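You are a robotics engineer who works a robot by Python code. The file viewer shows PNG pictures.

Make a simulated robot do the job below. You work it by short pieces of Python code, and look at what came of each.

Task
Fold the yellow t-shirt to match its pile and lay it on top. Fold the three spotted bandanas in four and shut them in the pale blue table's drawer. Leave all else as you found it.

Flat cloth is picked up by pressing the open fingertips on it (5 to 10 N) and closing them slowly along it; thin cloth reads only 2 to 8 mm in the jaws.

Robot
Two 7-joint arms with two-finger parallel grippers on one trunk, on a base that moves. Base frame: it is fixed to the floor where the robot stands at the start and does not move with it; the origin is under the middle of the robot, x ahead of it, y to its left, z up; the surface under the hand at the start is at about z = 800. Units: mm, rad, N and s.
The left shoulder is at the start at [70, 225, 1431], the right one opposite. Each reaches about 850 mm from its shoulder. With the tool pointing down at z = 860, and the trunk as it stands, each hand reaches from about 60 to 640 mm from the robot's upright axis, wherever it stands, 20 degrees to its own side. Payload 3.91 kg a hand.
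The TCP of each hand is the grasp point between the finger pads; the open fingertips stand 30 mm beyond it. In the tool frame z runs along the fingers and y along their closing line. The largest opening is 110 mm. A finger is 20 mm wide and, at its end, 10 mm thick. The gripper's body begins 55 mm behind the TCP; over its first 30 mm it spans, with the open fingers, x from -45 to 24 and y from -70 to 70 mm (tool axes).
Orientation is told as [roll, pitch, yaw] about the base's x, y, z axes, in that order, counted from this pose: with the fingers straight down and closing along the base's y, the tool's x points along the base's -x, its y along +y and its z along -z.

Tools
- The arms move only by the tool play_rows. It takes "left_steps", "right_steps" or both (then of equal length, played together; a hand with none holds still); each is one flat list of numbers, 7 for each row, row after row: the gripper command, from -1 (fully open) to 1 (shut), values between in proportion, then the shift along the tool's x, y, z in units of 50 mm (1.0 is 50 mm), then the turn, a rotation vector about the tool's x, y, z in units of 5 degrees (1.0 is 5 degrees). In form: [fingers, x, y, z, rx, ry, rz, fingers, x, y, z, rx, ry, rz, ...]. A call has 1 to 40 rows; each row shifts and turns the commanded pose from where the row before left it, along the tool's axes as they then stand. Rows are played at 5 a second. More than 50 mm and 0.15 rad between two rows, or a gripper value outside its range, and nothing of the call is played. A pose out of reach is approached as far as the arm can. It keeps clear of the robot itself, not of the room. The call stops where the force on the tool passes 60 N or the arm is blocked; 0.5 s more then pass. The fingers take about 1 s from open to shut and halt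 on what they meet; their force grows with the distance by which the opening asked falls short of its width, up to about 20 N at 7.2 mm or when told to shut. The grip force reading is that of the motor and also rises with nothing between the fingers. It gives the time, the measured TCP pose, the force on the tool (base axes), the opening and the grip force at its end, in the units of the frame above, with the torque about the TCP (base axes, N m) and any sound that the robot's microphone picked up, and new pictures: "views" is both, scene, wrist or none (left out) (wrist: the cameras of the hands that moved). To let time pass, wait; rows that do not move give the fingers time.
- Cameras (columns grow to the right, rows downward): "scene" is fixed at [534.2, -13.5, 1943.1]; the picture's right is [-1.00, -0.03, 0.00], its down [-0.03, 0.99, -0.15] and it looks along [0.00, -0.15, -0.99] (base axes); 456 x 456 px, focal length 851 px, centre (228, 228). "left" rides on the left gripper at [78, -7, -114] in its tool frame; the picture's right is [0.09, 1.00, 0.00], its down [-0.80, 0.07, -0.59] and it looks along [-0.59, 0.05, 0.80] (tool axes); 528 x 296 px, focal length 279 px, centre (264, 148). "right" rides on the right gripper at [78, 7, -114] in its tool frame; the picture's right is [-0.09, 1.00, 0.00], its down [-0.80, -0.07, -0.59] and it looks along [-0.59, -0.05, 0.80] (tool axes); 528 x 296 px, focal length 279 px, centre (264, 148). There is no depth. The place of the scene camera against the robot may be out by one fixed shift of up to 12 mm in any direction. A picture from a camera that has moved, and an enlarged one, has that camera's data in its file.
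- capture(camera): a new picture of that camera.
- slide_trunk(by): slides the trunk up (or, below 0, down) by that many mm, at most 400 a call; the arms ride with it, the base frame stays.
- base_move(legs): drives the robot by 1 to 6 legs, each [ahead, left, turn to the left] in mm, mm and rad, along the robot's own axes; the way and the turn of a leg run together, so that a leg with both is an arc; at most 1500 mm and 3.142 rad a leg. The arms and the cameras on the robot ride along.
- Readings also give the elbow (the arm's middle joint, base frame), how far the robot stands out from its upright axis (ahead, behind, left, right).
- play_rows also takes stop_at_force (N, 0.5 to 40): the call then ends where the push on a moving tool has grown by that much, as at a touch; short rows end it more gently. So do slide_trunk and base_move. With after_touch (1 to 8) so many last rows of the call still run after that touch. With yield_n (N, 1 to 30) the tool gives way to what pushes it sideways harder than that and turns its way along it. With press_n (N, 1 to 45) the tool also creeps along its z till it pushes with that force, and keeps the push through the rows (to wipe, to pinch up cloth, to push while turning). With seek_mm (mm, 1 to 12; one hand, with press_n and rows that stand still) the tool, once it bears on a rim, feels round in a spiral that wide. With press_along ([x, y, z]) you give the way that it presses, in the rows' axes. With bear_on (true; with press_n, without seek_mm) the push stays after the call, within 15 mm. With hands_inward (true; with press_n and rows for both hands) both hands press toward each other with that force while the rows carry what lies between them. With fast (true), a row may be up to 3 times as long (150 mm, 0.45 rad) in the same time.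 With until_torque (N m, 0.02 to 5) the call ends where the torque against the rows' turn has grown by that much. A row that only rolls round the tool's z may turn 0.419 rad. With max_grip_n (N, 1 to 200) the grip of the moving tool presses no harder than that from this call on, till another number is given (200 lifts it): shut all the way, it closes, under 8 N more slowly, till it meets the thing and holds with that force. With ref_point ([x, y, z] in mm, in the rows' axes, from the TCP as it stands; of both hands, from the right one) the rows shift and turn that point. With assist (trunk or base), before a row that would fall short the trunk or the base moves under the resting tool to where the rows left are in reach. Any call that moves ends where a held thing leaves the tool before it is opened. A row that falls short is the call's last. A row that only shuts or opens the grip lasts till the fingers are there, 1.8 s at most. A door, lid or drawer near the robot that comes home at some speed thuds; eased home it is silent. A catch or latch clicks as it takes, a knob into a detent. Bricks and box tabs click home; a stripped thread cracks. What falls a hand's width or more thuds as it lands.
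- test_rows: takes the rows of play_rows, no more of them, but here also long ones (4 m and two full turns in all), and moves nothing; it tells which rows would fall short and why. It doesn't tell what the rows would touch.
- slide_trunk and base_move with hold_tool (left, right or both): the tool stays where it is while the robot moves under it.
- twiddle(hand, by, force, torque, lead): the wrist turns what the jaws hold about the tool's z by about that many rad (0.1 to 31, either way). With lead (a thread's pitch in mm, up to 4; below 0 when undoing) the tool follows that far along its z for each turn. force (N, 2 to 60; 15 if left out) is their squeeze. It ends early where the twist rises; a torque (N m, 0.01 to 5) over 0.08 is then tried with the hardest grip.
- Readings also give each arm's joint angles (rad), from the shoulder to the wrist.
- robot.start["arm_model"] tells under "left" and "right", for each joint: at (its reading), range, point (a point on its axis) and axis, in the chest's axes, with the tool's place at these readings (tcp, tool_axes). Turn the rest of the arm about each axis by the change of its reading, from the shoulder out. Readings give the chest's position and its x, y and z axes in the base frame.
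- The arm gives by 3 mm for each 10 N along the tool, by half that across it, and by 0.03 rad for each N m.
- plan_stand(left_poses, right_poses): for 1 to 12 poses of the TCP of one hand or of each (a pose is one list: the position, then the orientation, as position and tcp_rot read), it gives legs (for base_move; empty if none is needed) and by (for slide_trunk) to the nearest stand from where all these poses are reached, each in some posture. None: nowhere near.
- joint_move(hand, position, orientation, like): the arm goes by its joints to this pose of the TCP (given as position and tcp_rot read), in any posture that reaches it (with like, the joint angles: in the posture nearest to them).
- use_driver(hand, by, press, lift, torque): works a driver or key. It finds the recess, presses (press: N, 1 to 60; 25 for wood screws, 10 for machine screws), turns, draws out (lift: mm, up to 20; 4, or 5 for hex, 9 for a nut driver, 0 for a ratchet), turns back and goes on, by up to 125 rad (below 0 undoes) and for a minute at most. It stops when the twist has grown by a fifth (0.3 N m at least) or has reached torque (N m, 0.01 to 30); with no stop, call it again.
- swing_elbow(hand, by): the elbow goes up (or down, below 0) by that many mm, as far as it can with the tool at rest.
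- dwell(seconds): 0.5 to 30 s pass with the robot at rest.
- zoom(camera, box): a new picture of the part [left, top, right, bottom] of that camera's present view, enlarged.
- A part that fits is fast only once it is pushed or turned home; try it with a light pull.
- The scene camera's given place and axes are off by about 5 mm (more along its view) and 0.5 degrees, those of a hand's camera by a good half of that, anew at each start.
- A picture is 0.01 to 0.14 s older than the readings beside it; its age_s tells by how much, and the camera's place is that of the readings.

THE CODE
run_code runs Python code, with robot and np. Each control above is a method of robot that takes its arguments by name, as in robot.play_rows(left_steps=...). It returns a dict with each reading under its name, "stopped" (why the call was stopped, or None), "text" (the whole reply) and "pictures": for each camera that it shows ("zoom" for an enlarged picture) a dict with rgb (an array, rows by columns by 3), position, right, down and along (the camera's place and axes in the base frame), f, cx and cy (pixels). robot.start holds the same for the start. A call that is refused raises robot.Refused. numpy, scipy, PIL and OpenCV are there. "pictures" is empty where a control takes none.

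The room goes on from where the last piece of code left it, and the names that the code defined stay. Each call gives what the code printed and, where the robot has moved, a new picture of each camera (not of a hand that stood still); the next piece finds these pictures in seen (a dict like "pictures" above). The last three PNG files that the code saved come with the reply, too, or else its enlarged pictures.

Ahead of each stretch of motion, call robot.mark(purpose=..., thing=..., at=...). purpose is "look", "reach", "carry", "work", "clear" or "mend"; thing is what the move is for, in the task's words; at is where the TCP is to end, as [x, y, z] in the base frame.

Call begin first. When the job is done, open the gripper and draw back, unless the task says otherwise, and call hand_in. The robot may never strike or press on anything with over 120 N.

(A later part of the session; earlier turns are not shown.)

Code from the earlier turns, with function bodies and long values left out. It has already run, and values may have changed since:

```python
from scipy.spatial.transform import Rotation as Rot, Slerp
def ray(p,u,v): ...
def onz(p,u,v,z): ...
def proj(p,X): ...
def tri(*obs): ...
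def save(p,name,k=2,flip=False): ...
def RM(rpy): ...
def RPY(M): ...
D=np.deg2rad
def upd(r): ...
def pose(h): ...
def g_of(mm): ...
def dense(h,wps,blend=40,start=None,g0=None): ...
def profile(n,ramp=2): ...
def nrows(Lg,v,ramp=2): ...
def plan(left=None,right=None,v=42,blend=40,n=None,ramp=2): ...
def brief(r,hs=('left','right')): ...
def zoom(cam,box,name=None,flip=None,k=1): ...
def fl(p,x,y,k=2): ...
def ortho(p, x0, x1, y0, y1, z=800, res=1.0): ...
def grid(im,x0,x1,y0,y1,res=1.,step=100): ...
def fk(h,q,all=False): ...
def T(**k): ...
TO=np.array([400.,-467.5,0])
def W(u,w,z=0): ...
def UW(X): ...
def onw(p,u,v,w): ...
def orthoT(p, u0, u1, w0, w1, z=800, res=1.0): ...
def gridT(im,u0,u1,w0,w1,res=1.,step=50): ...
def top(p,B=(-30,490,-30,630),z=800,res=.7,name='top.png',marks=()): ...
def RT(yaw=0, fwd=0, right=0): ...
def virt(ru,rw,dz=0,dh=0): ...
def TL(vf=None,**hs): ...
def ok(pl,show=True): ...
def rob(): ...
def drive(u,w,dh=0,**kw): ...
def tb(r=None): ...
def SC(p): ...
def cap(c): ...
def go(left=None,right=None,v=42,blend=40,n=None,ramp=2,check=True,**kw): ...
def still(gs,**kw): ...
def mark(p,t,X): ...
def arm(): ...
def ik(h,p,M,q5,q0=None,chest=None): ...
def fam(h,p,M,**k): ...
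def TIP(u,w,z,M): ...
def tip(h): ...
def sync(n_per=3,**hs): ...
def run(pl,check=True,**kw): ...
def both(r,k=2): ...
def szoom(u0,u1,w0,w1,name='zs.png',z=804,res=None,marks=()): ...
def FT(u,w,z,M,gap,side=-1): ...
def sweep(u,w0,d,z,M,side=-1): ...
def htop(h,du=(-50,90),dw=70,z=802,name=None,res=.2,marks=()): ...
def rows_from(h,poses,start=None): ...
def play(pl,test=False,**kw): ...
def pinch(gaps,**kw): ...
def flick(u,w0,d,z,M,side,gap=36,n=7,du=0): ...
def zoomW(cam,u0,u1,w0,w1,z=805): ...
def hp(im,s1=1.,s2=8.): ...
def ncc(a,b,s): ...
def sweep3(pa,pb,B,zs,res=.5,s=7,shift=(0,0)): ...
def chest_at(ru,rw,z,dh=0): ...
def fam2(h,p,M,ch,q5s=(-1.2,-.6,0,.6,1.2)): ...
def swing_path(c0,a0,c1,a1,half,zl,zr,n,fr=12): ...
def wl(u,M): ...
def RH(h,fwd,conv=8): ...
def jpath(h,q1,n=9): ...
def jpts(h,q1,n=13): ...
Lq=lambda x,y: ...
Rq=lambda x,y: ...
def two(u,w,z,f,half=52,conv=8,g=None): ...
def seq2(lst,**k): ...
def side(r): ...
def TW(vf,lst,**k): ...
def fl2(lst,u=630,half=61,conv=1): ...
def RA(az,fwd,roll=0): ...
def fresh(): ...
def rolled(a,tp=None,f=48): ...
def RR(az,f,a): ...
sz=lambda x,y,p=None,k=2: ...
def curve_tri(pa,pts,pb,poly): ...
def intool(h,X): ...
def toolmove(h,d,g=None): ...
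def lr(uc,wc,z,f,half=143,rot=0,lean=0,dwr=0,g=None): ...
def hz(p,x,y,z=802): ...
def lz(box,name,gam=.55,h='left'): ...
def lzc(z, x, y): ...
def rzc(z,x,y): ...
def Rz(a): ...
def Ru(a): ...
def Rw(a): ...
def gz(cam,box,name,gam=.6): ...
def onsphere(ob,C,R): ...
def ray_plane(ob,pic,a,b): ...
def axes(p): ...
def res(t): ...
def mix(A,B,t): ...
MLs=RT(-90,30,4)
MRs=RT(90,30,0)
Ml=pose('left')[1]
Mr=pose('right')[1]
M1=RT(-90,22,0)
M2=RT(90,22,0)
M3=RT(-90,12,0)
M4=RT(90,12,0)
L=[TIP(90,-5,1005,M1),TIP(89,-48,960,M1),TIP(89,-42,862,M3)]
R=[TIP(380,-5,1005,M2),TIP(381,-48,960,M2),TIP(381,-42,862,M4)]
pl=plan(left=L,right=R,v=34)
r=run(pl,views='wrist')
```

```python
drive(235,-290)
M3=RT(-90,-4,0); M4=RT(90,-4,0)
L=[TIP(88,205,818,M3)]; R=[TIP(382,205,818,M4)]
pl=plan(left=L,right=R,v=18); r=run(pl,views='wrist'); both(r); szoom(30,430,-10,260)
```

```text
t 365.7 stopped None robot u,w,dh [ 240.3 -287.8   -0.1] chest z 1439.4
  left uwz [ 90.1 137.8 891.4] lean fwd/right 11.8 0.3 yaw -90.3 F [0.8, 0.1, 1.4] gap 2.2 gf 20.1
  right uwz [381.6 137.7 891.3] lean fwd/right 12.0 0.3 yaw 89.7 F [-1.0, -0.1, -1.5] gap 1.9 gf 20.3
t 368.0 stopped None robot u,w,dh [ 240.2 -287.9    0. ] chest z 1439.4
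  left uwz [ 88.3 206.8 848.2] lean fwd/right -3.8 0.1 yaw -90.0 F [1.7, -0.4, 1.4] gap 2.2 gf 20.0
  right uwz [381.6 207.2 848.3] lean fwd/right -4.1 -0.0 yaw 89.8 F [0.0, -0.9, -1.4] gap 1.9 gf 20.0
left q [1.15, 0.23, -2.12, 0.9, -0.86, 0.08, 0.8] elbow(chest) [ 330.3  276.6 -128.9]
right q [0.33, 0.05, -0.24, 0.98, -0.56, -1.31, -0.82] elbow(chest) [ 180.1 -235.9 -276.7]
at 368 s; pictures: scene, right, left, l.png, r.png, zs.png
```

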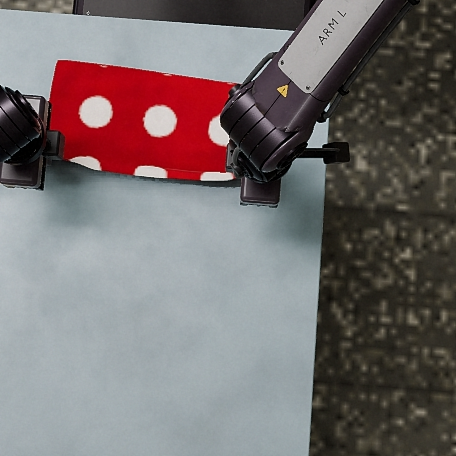

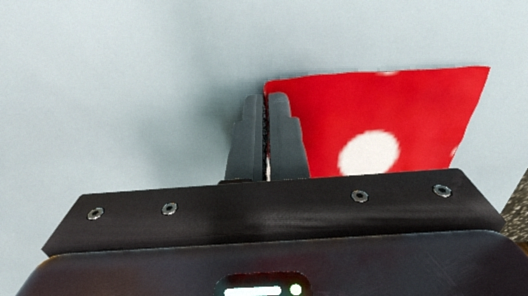

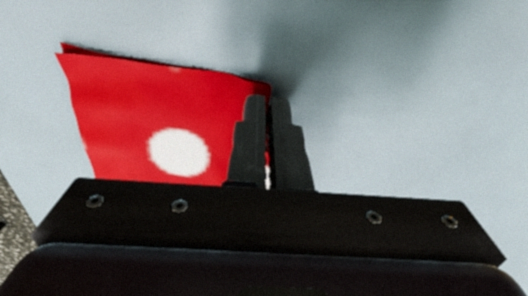

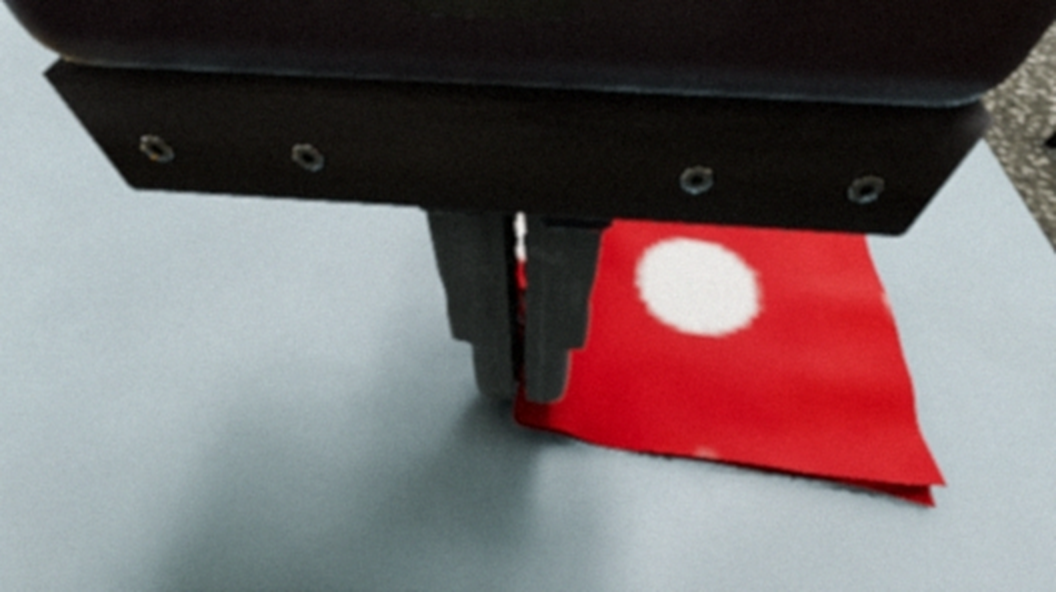

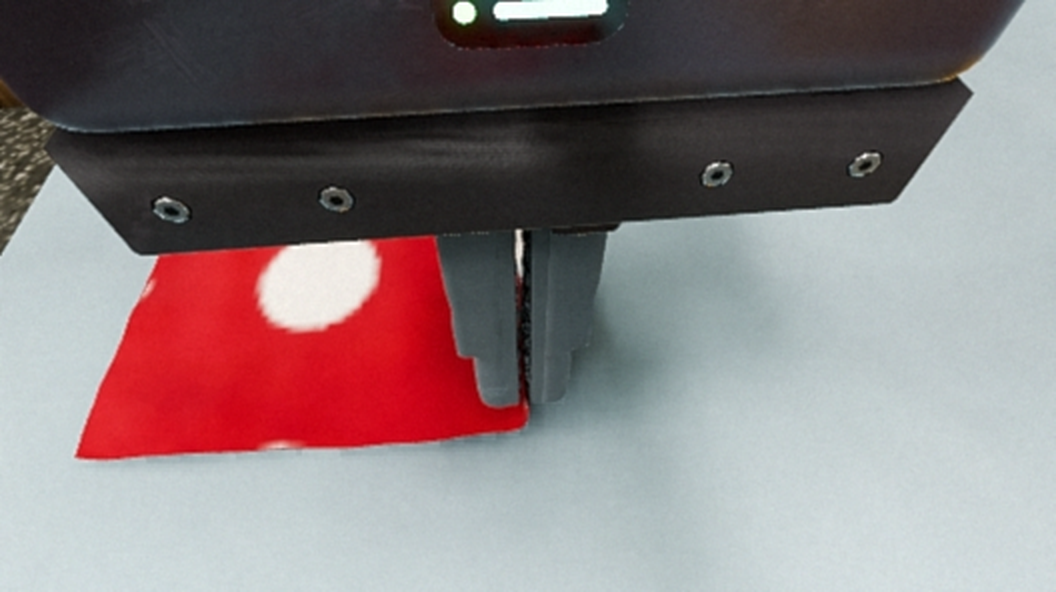

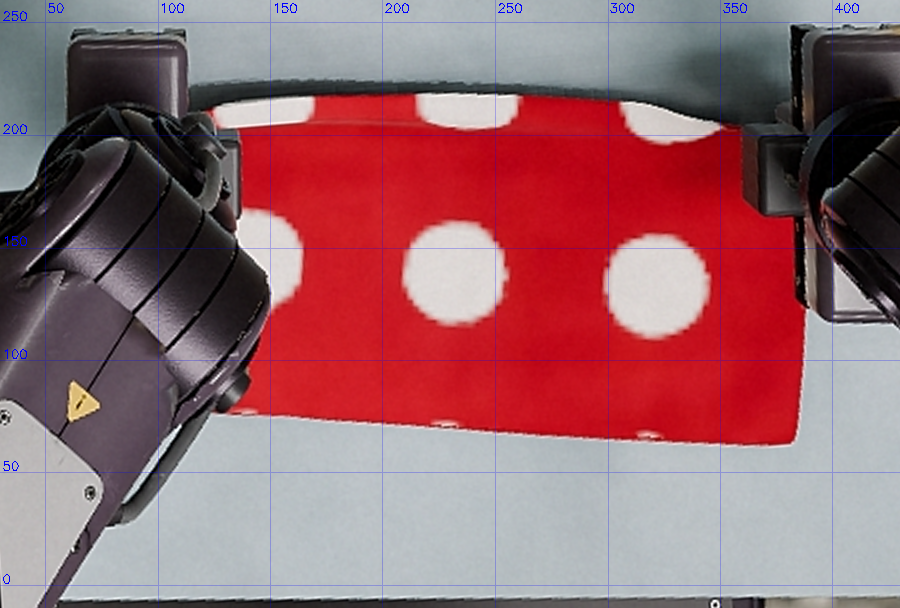

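```python
M3=RT(-90,-4,0); M4=RT(90,-4,0)
mark('clear','red spotted bandana',W(385,250,880))
def rel(u,w0,d,z,M):
    a=[FT(u,w0-1,z+3,M,14,-1),FT(u,w0-1,z+2,M,24,-1),FT(u,w0,z+1,M,34,-1),FT(u,w0+2,z,M,36,-1)]
    a+=[FT(u,w0+d*t,z-1,M,36,-1) for t in np.linspace(.25,1,5)]
    a+=[FT(u,w0+d+4,z+10,M,36,-1),FT(u,w0+d+4,z+28,M,36,-1),FT(u,w0+d,z+42,M,36,-1)]
    return a
r=run({'left':rel(88,199,38,814,M3),'right':rel(382,199,22,814,M4)},views='wrist'); both(r); szoom(30,430,-10,280)
```

```text
t 371.6 stopped None robot u,w,dh [ 240.2 -287.9   -0.1] chest z 1439.4
  left uwz [ 88.2 261.7 884. ] lean fwd/right -4.4 -0.3 yaw -90.0 F [1.2, 0.9, -0.1] gap 36.7 gf 0.0
  right uwz [381.4 245.2 884.3] lean fwd/right -3.9 0.0 yaw 90.2 F [0.2, 0.9, -1.4] gap 34.3 gf 0.1
left q [1.18, 0.11, -2.08, 0.63, -0.98, 0.21, 0.67] elbow(chest) [ 337.7  241.  -121.8]
right q [0.43, 0.02, -0.18, 0.93, -0.61, -1.38, -0.83] elbow(chest) [ 207.4 -228.4 -263.5]
at 372 s; pictures: scene, right, left, l.png, r.png, zs.png
```

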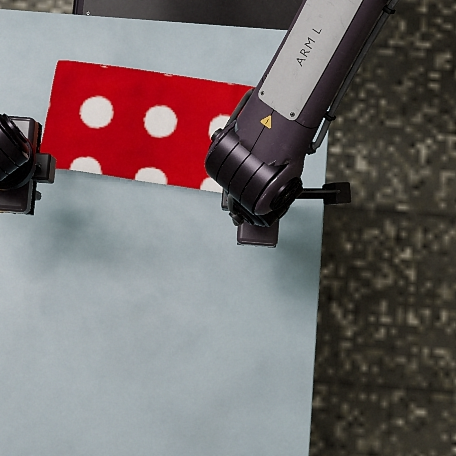

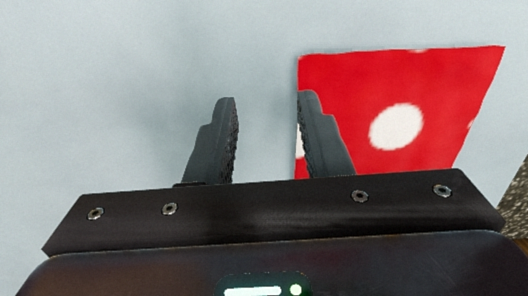

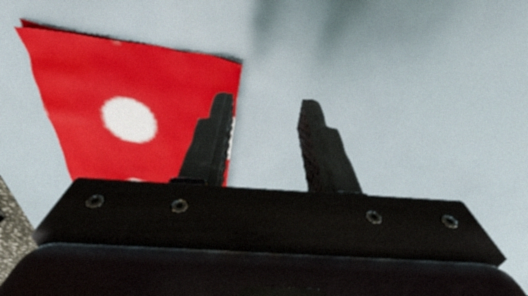

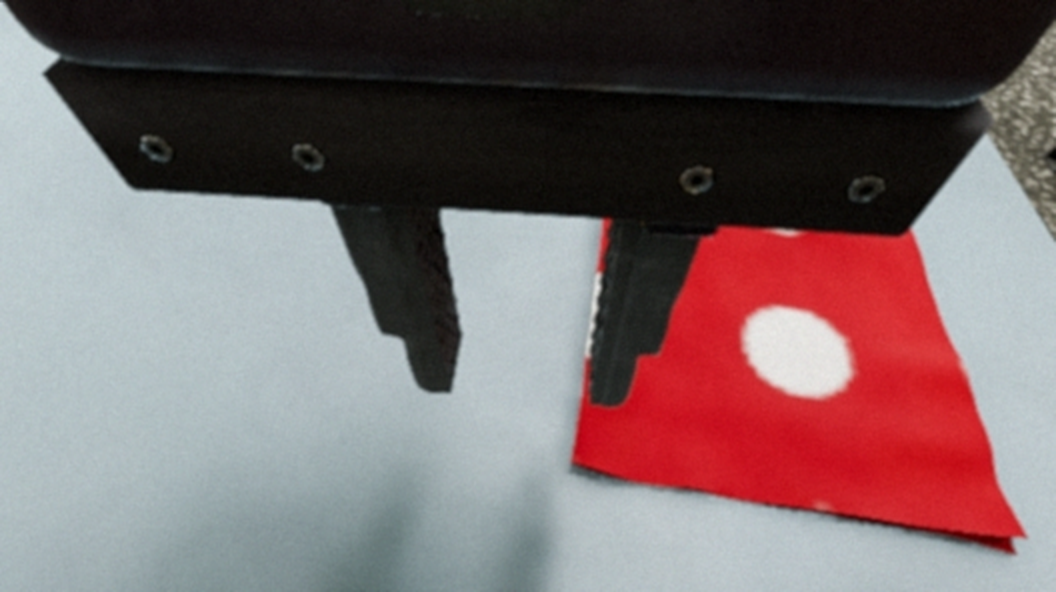

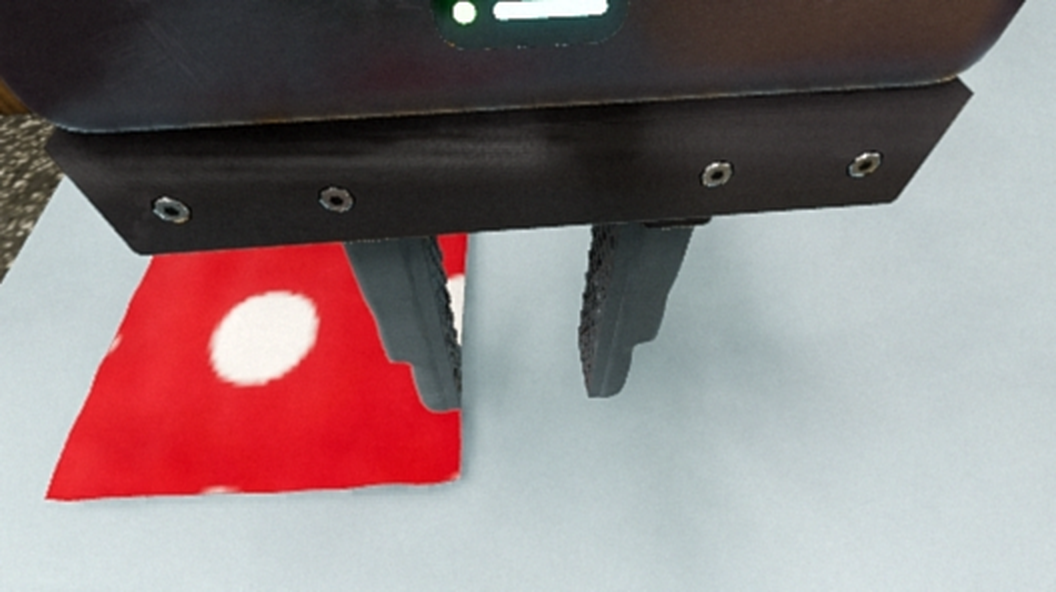

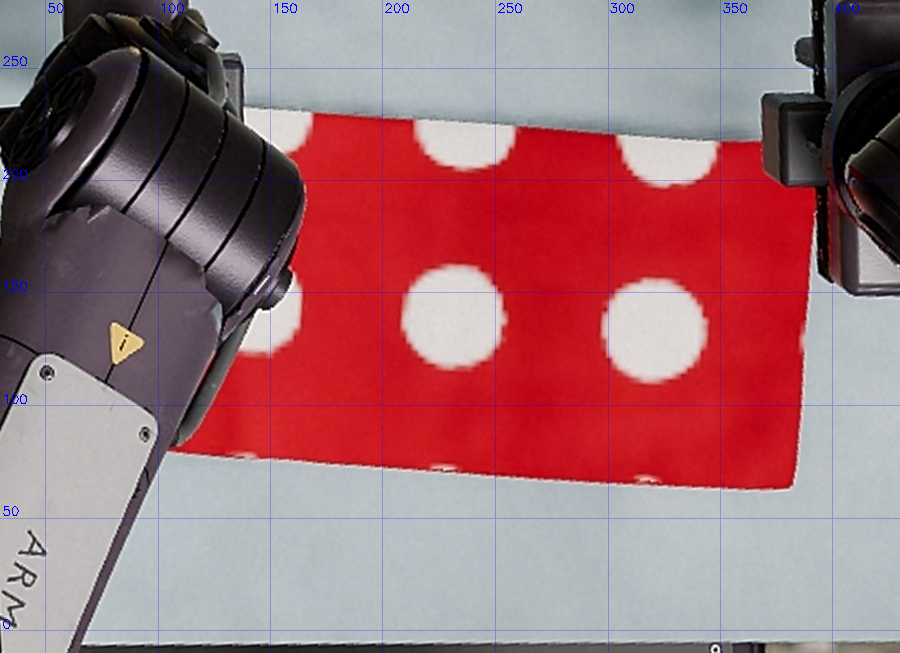

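```python
MLp=RT(-184,-4); MRp=RT(-4,5)
go_=g_of(62)
L=[TIP(170,255,895,RT(-135,-4))+(go_,),TIP(237,210,905,MLp)+(go_,)]
R=[TIP(320,150,895,RT(50,8))+(go_,),TIP(228.5,88,905,MRp)+(go_,)]
pl=plan(left=L,right=R,v=40); ok(pl)
ch=chest_at(240,-288,1440)
fam2('left',*TIP(237,210,905,MLp),ch); fam2('right',*TIP(228,88,905,MRp),ch)
fam2('left',*TIP(237,210,885,MLp),ch); fam2('right',*TIP(228,88,945,MRp),ch)
```

```text
16 rows: every row is in reach
   q5 -1.2: q1 0.68 q2 -0.09 q4 0.74 q6 -1.23 q7 -1.55 | q5 -0.6: q1 0.43 q2 -0.17 q4 1.00 q6 -1.52 q7 -2.23 | q5 0.0: q1 0.37 q2 -0.20 q4 1.07 q6 -1.55 q7 -2.76 | q5 0.6: q1 0.39 q2 -0.27 q4 1.00 q6 -1.52 q7 2.99 | q5 1.2: q1 0.52 q2 -0.49 q4 0.74 q6 -1.23 q7 2.30 X
   q5 -1.2: q1 0.21 q2 0.06 q4 1.46 q6 -1.43 q7 1.93 | q5 -0.6: q1 0.06 q2 0.06 q4 1.57 q6 -1.51 q7 1.32 | q5 0.0: q1 0.01 q2 0.06 q4 1.61 q6 -1.52 q7 0.81 | q5 0.6: q1 0.02 q2 0.02 q4 1.57 q6 -1.51 q7 0.29 | q5 1.2: q1 0.03 q2 -0.13 q4 1.46 q6 -1.43 q7 -0.32
   q5 -1.2: q1 0.80 q2 -0.07 q4 0.61 q6 -0.92 q7 -1.41 | q5 -0.6: q1 0.46 q2 -0.15 q4 0.91 q6 -1.44 q7 -2.21 | q5 0.0: q1 0.38 q2 -0.21 q4 0.99 q6 -1.49 q7 -2.76 | q5 0.6: q1 0.40 q2 -0.30 q4 0.91 q6 -1.44 q7 2.96 | q5 1.2: q1 0.62 q2 -0.59 q4 0.61 q6 -0.93 q7 2.16 X
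   q5 -1.2: q1 0.06 q2 -0.09 q4 1.59 q6 -1.67 q7 1.72 | q5 -0.6: q1 0.01 q2 0.00 q4 1.69 q6 -1.63 q7 1.25 | q5 0.0: q1 0.01 q2 0.06 q4 1.72 q6 -1.63 q7 0.80 | q5 0.6: q1 0.07 q2 0.07 q4 1.69 q6 -1.63 q7 0.35 | q5 1.2: q1 0.17 q2 0.03 q4 1.59 q6 -1.67 q7 -0.12
at 372 s; pictures: scene
```

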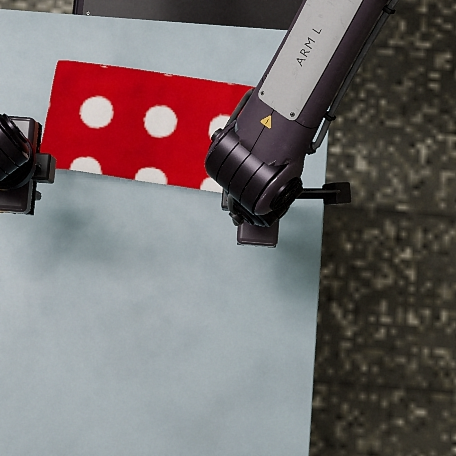

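```python
R=[TIP(320,140,895,RT(50,8))+(go_,),TIP(227,72,912,MRp)+(go_,)]
L=[TIP(170,255,895,RT(-135,-4))+(go_,),TIP(237,212,912,MLp)+(go_,)]
mark('reach','red spotted bandana',TIP(237,210,804,MLp)[0])
pl=plan(left=L,right=R,v=40); r=run(pl)
upd(robot.slide_trunk(by=-80)); tb(); arm()
save(cap('left'),'l.png',2,True); save(cap('right'),'r.png',2,True); szoom(30,430,-10,300)
```

```text
t 375.9 stopped None robot u,w,dh [ 240.2 -287.9    0. ] chest z 1439.4
  left uwz [237.  214.2 942.2] lean fwd/right -3.8 0.3 yaw 176.0 F [0.1, -0.7, -0.4] gap 62.6 gf 0.1
  right uwz [227.7  69.1 942.2] lean fwd/right 5.0 -0.2 yaw -4.1 F [1.3, 0.4, -0.9] gap 61.4 gf 0.1
left q [1.37, -0.07, -2.2, 0.96, -0.96, 0.22, -0.49] elbow(chest) [354.6 188.1 -68.2]
right q [-0.01, 0.1, -0.85, 1.69, 0.38, -1.54, 0.55] elbow(chest) [  75.1 -240.  -300.1]
t 377.4 stopped None robot u,w,dh [ 240.2 -287.9    0. ] chest z 1359.1
  left uwz [236.9 214.  863.1] lean fwd/right -3.8 0.3 yaw 176.1 F [0.8, 1.1, 0.2] gap 62.6 gf 0.1
  right uwz [227.7  69.3 862.6] lean fwd/right 5.0 -0.2 yaw -4.0 F [0.6, 0.4, 0.1] gap 61.4 gf 0.2
left q [1.38, -0.07, -2.2, 0.97, -0.97, 0.22, -0.49] elbow(chest) [356.  188.  -67.8]
right q [-0.01, 0.1, -0.86, 1.69, 0.42, -1.54, 0.52] elbow(chest) [  76.4 -239.1 -299.8]
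at 377 s; pictures: scene, right, left, l.png, r.png, zs.png
```

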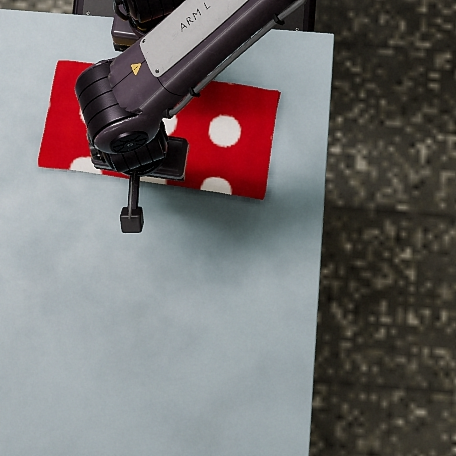

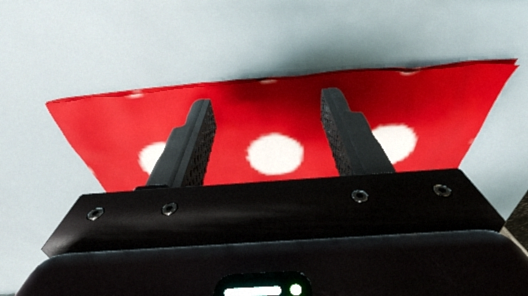

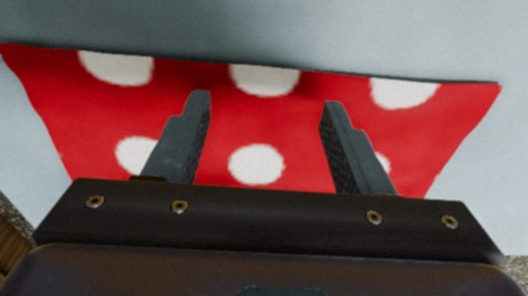

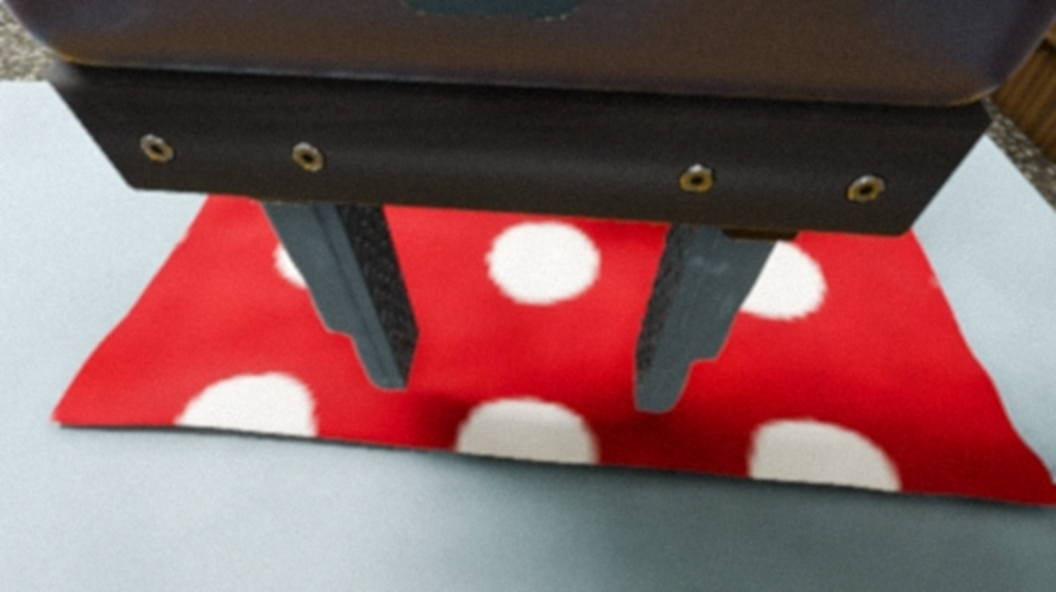

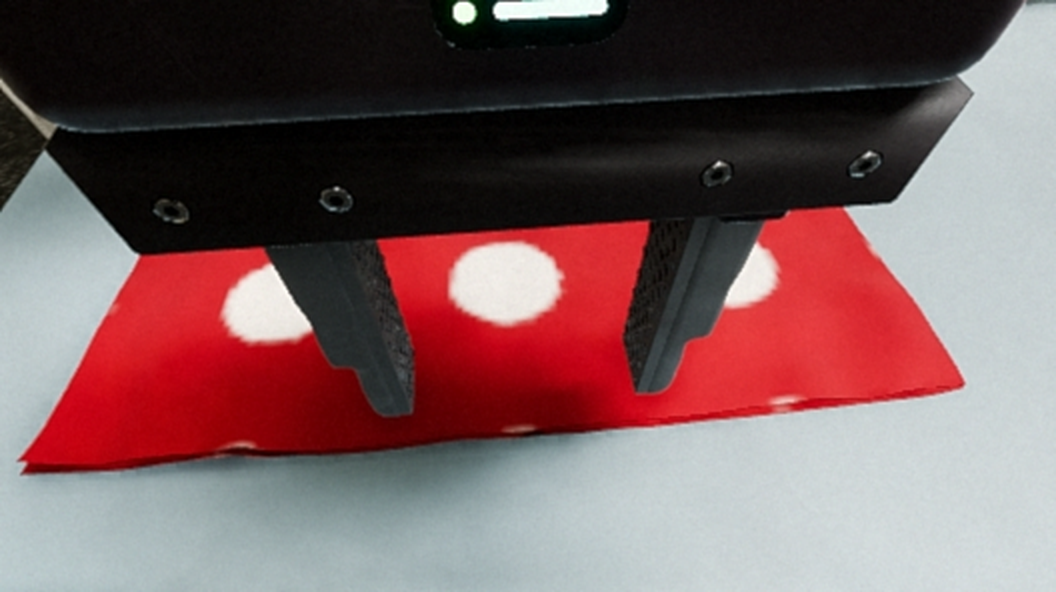

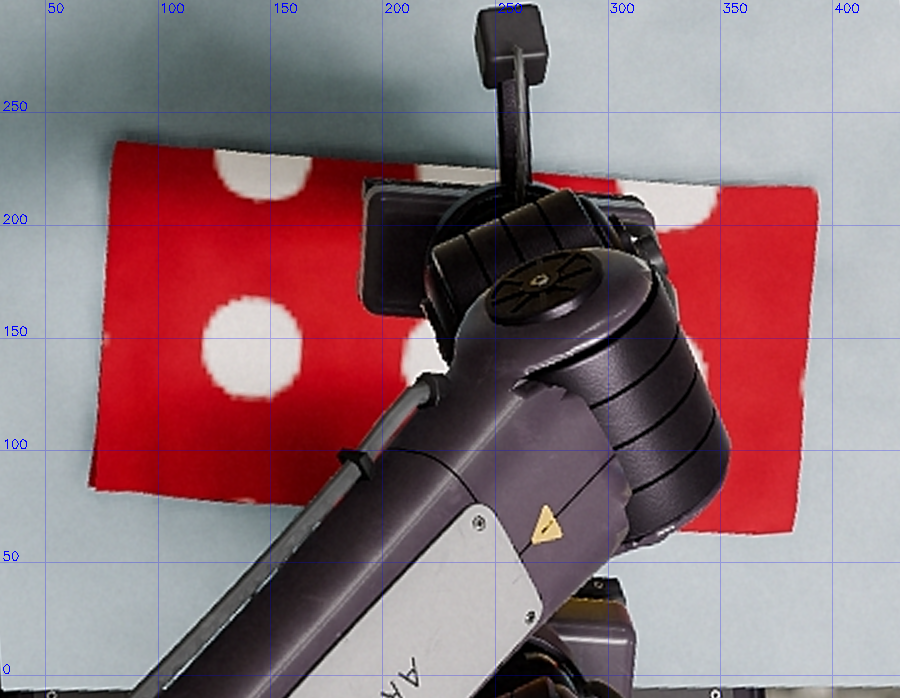

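```python
pl_=cap('left'); pr=cap('right')
print(hz(pr,520,432,804),hz(pl_,527,456,806))
pl=plan(left=[TIP(236,208,808,MLp)],right=[TIP(227.7,90,808,MRp)],v=12); r=run(pl)
r=pinch({'left':62,'right':62},force=7)
szoom(30,430,-10,300)
```

```text
[224.4  69.2 804. ] [236.8 224.4 806. ]
t 379.4 stopped None robot u,w,dh [ 240.2 -287.9    0. ] chest z 1360.1
  left uwz [236.  210.5 837.4] lean fwd/right -3.9 0.1 yaw 176.0 F [0.9, 0.8, 1.2] gap 61.7 gf 0.0
  right uwz [227.8  87.4 837.4] lean fwd/right 5.0 -0.2 yaw -4.1 F [-0.2, -2.3, 0.0] gap 61.4 gf 0.1
left q [1.29, -0.09, -2.17, 0.86, -0.98, 0.18, -0.56] elbow(chest) [347.3 181.6 -92.9]
right q [-0.0, 0.04, -0.79, 1.56, 0.38, -1.46, 0.48] elbow(chest) [  78.4 -221.8 -299.8]
t 390.4 stopped None robot u,w,dh [ 240.2 -287.9    0. ] chest z 1360.2
  left uwz [235.9 210.4 832.3] lean fwd/right -3.9 -0.0 yaw 175.9 F [1.5, 0.8, 7.1] gap 4.6 gf 20.6
  right uwz [227.3  88.9 832.5] lean fwd/right 5.2 -0.0 yaw -4.0 F [1.0, 0.7, 7.0] gap 4.3 gf 7.5
left q [1.27, -0.11, -2.18, 0.83, -0.97, 0.19, -0.57] elbow(chest) [347.  177.6 -98.4]
right q [0.0, 0.03, -0.79, 1.54, 0.38, -1.44, 0.48] elbow(chest) [  81.5 -218.7 -299.9]
at 390 s; pictures: scene, right, left, l.png, r.png, zs.png
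```

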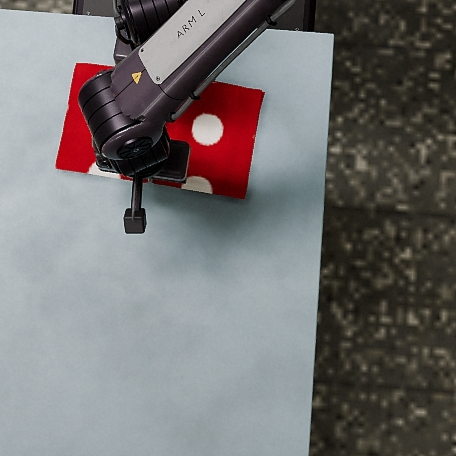

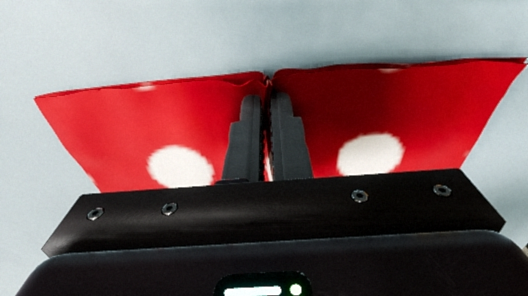

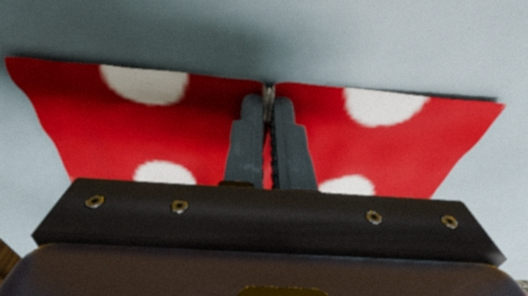

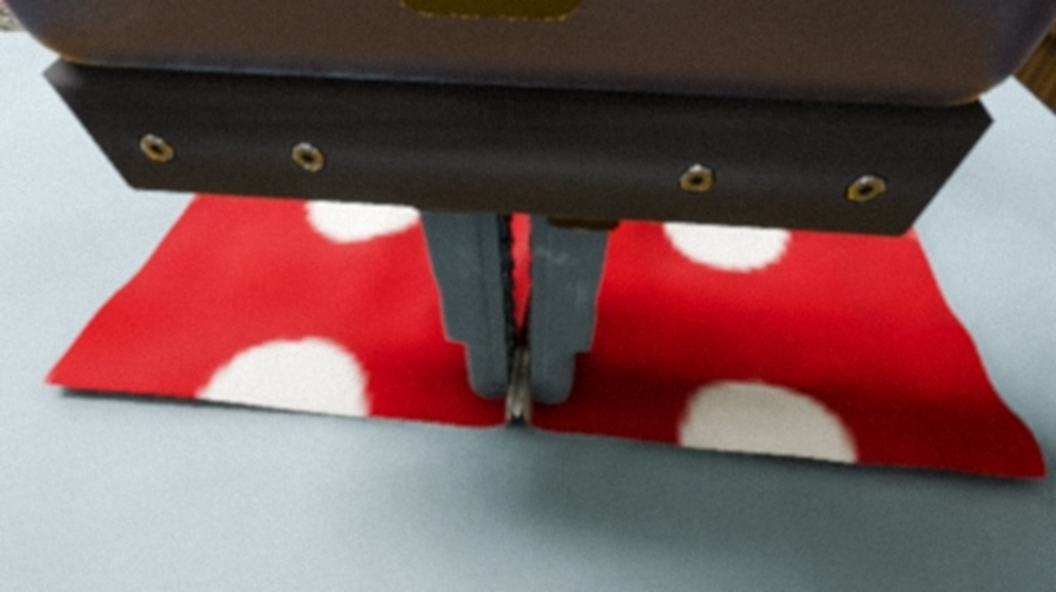

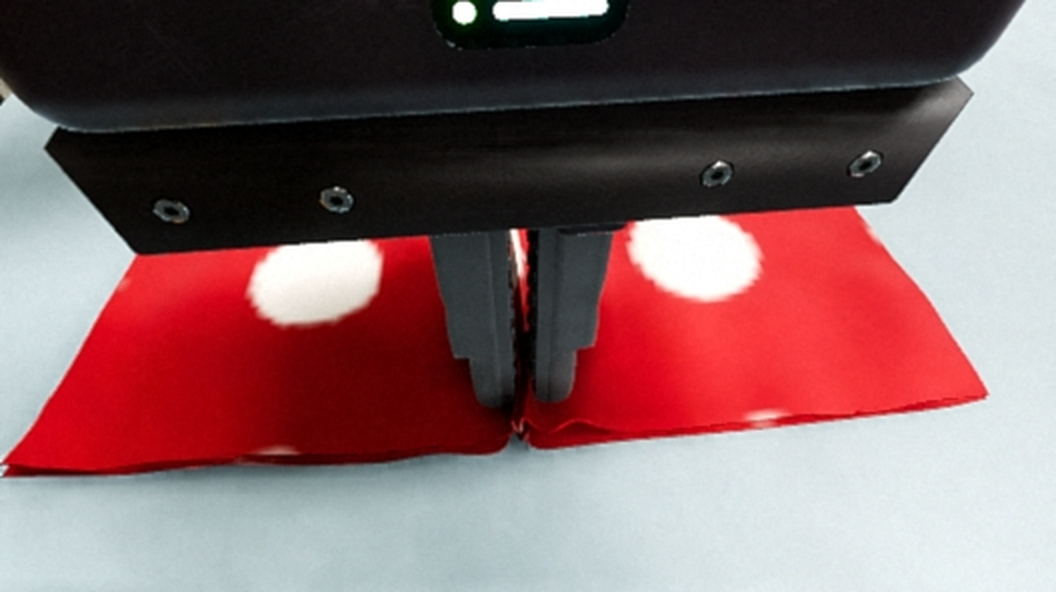

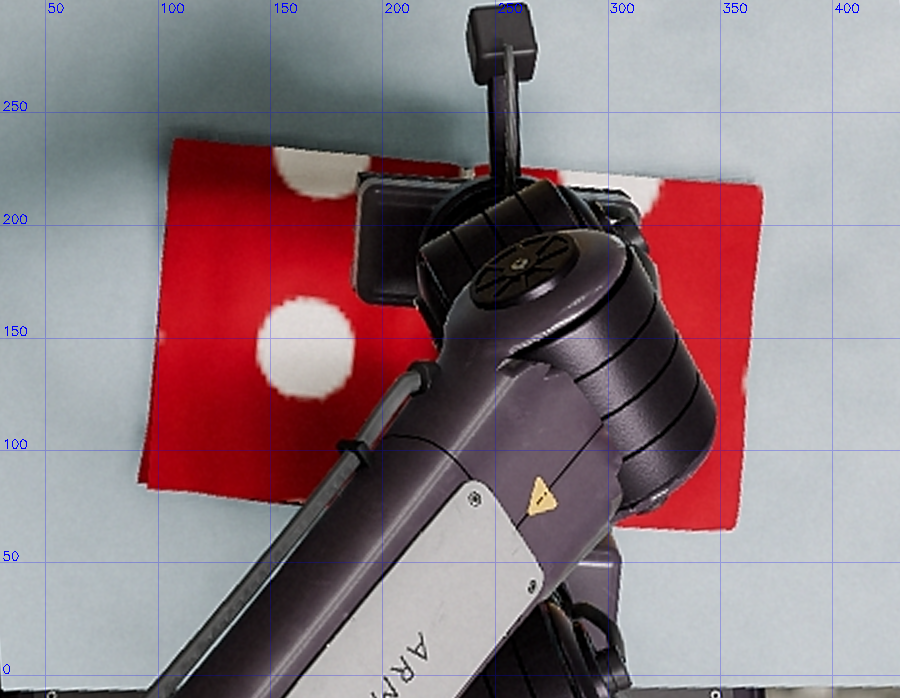

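```python
mark('work','red spotted bandana',W(232,150,975))
pL,ML=pose('left'); pR,MR=pose('right'); up=np.array([0,0,1.])
pl={'left':[(pL+up*z,ML,1) for z in (0,2,5,9)],'right':[(pR+up*z,MR,1) for z in (0,2,5,9)]}
r=run(pl,max_grip_n=19,views='wrist')
gz('right',[225,50,305,130],'z2.png',.6);
```

```text
t 391.6 stopped None robot u,w,dh [ 240.2 -287.9    0. ] chest z 1360.1
  left uwz [236.  210.8 842.1] lean fwd/right -4.1 -0.1 yaw 176.0 F [0.5, -0.5, -0.7] gap 4.3 gf 20.0
  right uwz [227.9  88.4 840.5] lean fwd/right 5.1 0.1 yaw -4.0 F [0.8, 1.1, -1.8] gap 4.3 gf 6.9
left q [1.3, -0.09, -2.16, 0.87, -0.99, 0.18, -0.56] elbow(chest) [348.2 182.5 -90.8]
right q [0.0, 0.04, -0.8, 1.57, 0.39, -1.47, 0.48] elbow(chest) [  80.5 -222.9 -299.8]
at 392 s; pictures: scene, right, left, z2.png
```

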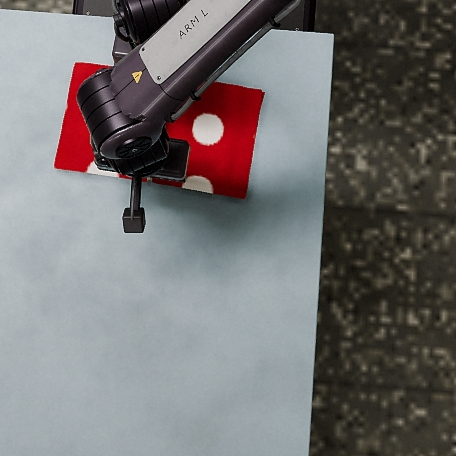

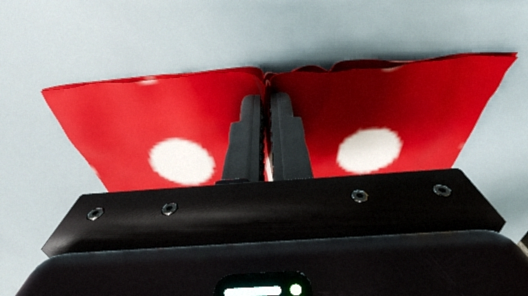

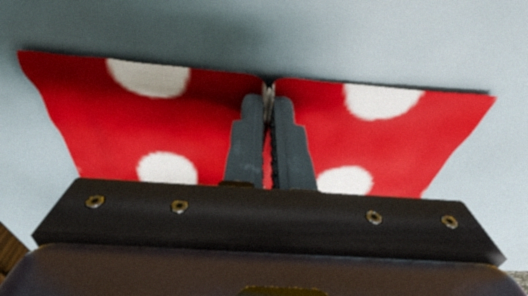

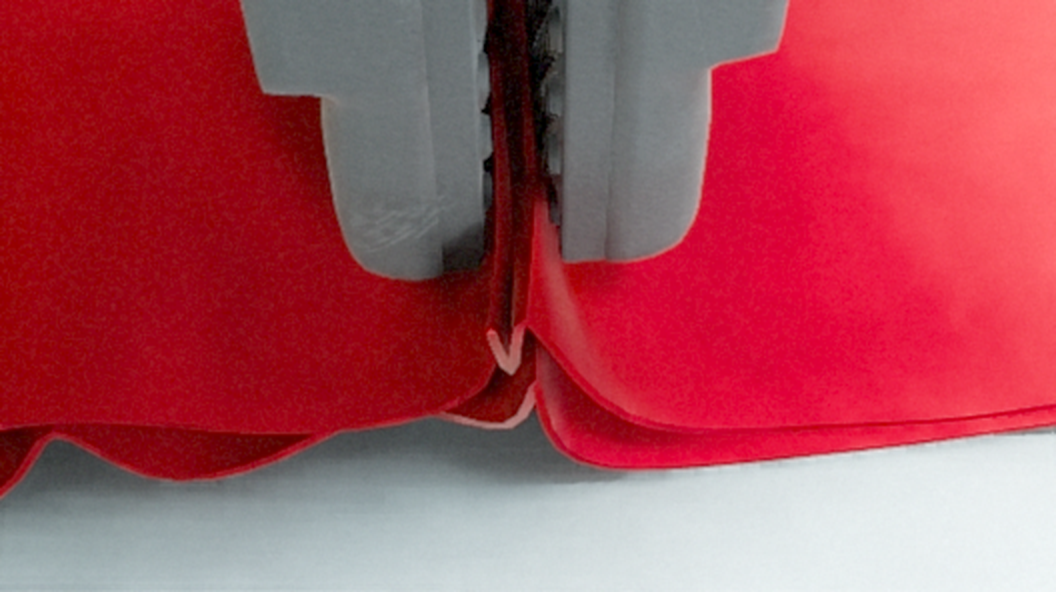

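```python
pL,ML=pose('left'); pR,MR=pose('right')
pl=plan(left=[(pL+up*48,ML)],right=[(pR+up*50,MR)],v=14); r=run(pl,views='wrist'); both(r)
gz('right',[205,20,325,130],'z2.png',.6);
```

```text
t 393.6 stopped None robot u,w,dh [ 240.2 -287.9   -0.1] chest z 1360.1
  left uwz [235.  210.4 890.8] lean fwd/right -4.1 -0.1 yaw 175.9 F [1.1, 0.2, 0.2] gap 4.3 gf 19.8
  right uwz [228.   88.  890.5] lean fwd/right 5.2 0.1 yaw -4.0 F [-0.5, 0.0, -1.8] gap 4.3 gf 7.2
left q [1.4, -0.01, -2.1, 1.05, -1.06, 0.16, -0.51] elbow(chest) [358.8 205.1 -58.8]
right q [0.04, 0.09, -0.85, 1.71, 0.41, -1.62, 0.51] elbow(chest) [  92.1 -236.3 -298.7]
at 394 s; pictures: scene, right, left, l.png, r.png, z2.png
```

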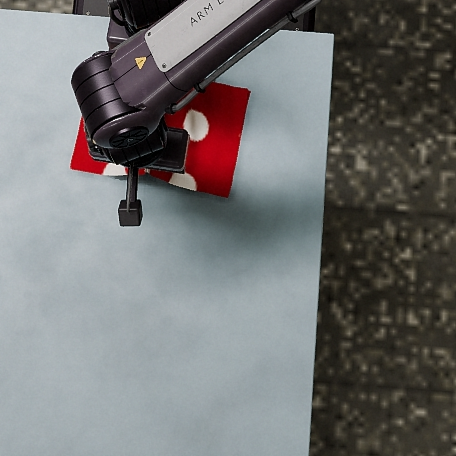

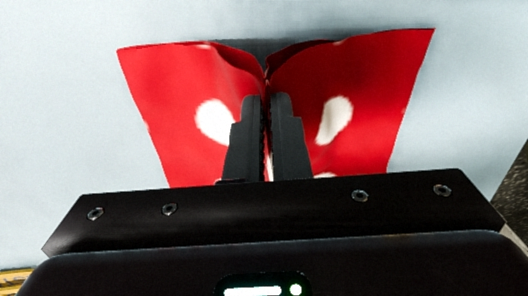

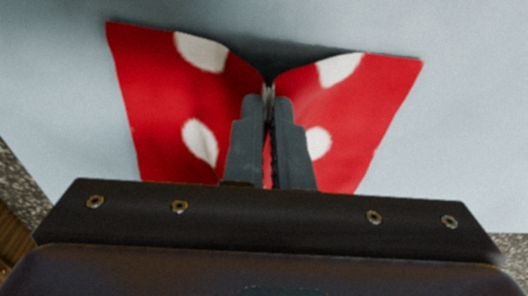

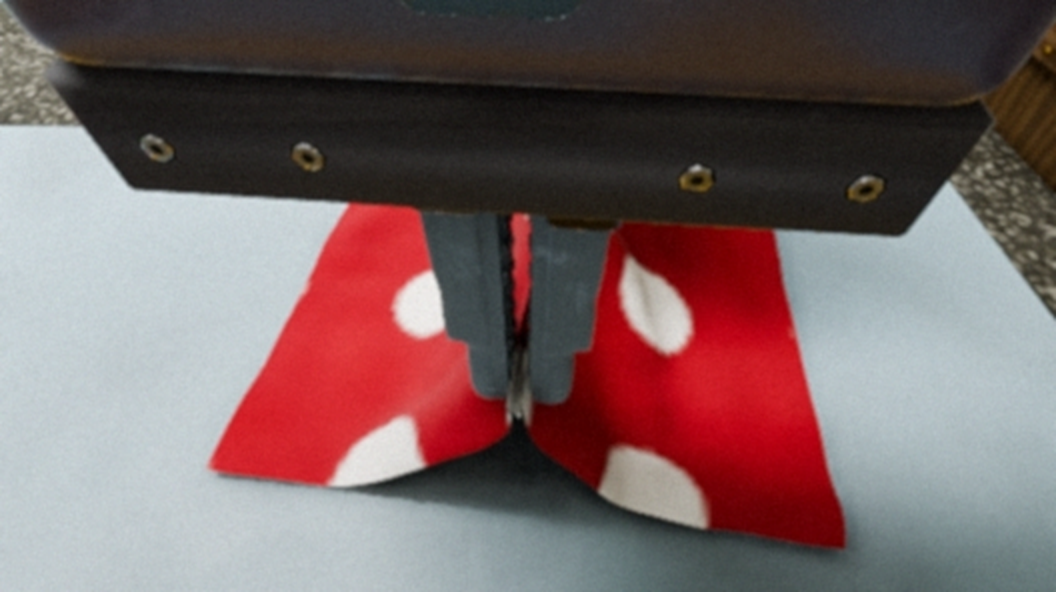

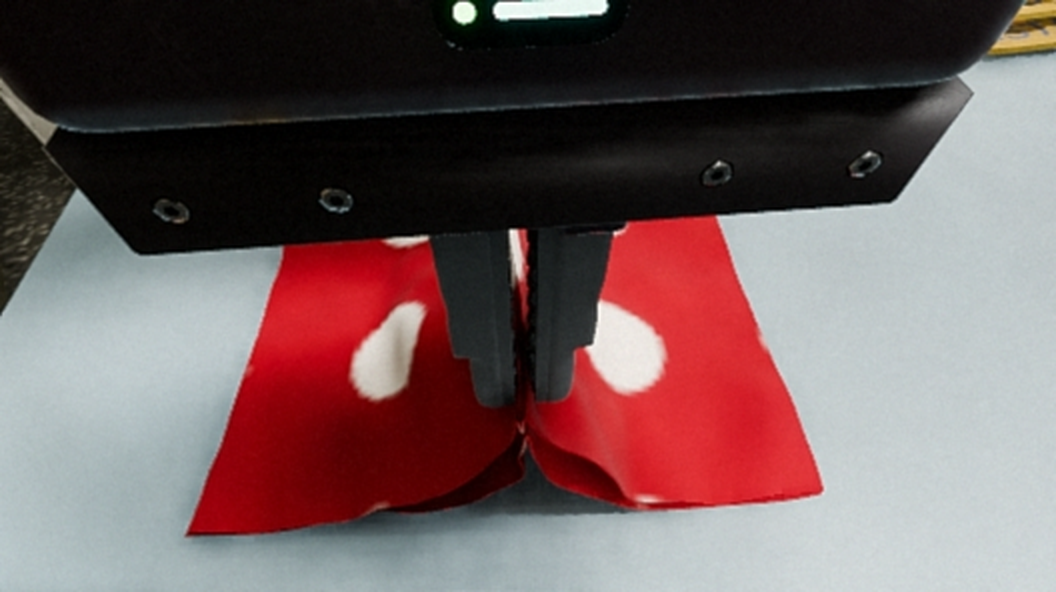

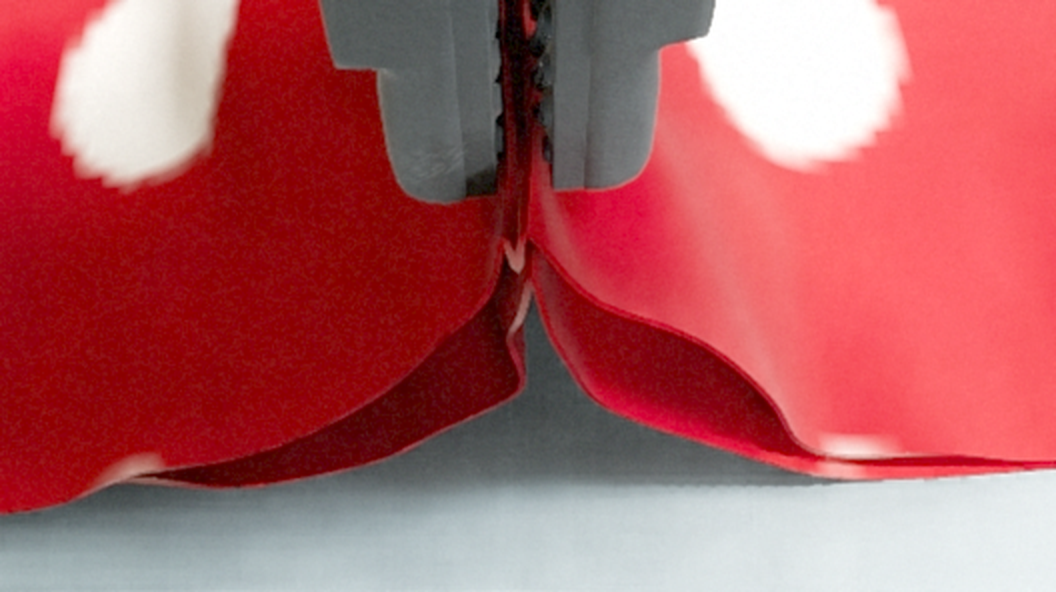

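```python
upd(robot.slide_trunk(by=80)); tb()
pL,ML=pose('left'); pR,MR=pose('right'); C0=(pL+30*ML[:,2]+pR+30*MR[:,2])/2
def pair(C,ang,f,base=None):
    """both hands carried as one rigid pair: turned by ang about the upright, leaning f about the ridge"""
    (a,A),(b,B),c0=base
    Q=Rz(ang); ridge=Q@(b+30*B[:,2]-a-30*A[:,2]); ridge[2]=0; ridge/=np.linalg.norm(ridge)
    Q=Rot.from_rotvec(ridge*D(f)).as_matrix()@Q
    return (C+Q@(a-c0),Q@A),(C+Q@(b-c0),Q@B)
BASE=((pL,ML),(pR,MR),C0); print(UW(C0))
ks=[pair(W(233,160,955),22,2,BASE),pair(W(236,180,965),48,8,BASE),pair(W(238,200,968),74,16,BASE),pair(W(240,215,968),94,24,BASE)]
pl=sync(4,left=[k[0] for k in ks],right=[k[1] for k in ks]); ok(pl)
print([np.round(UW(k[0]),0) for k in ks[-1]], np.round(UW(TO+ks[-1][0][1][:,2])-UW(TO),2))
```

```text
t 395.3 stopped None robot u,w,dh [ 240.2 -287.9    0. ] chest z 1438.9
  left uwz [235.8 210.4 969.4] lean fwd/right -4.1 -0.1 yaw 175.9 F [1.7, -0.2, 0.6] gap 4.3 gf 19.8
  right uwz [228.   88.3 969.6] lean fwd/right 5.1 -0.0 yaw -4.0 F [-1.1, 0.2, -0.2] gap 4.3 gf 7.8
[231.9 149.6 939.6]
    18 rows: every row is in reach
[array([179., 203., 995.]), array([301., 203., 995.])] [ 0.1  0.4 -0.9]
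at 395 s; pictures: scene, right, left
```

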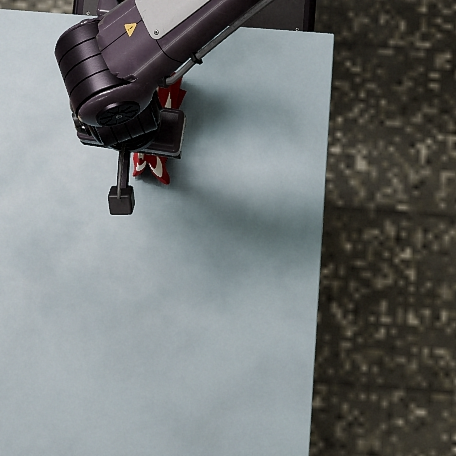

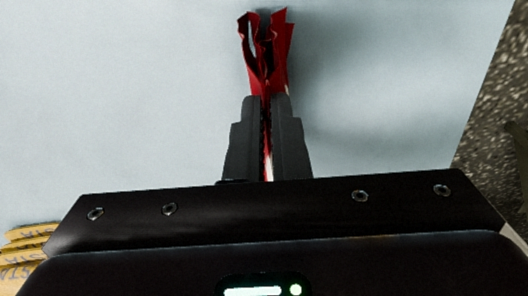

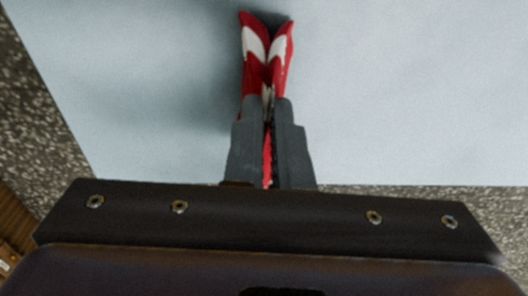

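```python
mark('carry','red spotted bandana',ks[-1][1][0])
r=run(pl,views='wrist'); both(r); szoom(100,400,60,320)
```

```text
t 400.0 stopped None robot u,w,dh [ 240.2 -287.9    0. ] chest z 1439.2
  left uwz [178.9 201.9 995.8] lean fwd/right 24.5 4.5 yaw -91.7 F [1.0, 0.0, 0.6] gap 4.3 gf 19.7
  right uwz [301.  203.2 996.8] lean fwd/right 23.6 -5.4 yaw 91.9 F [-1.5, -1.7, -1.6] gap 4.1 gf 7.3
left q [1.19, 0.52, -1.76, 1.68, -0.9, -0.71, 0.95] elbow(chest) [ 314.9  356.  -104. ]
right q [0.13, 0.26, -0.54, 1.74, -0.5, -1.28, -0.49] elbow(chest) [ 121.7 -292.  -286.8]
at 400 s; pictures: scene, right, left, l.png, r.png, zs.png
```

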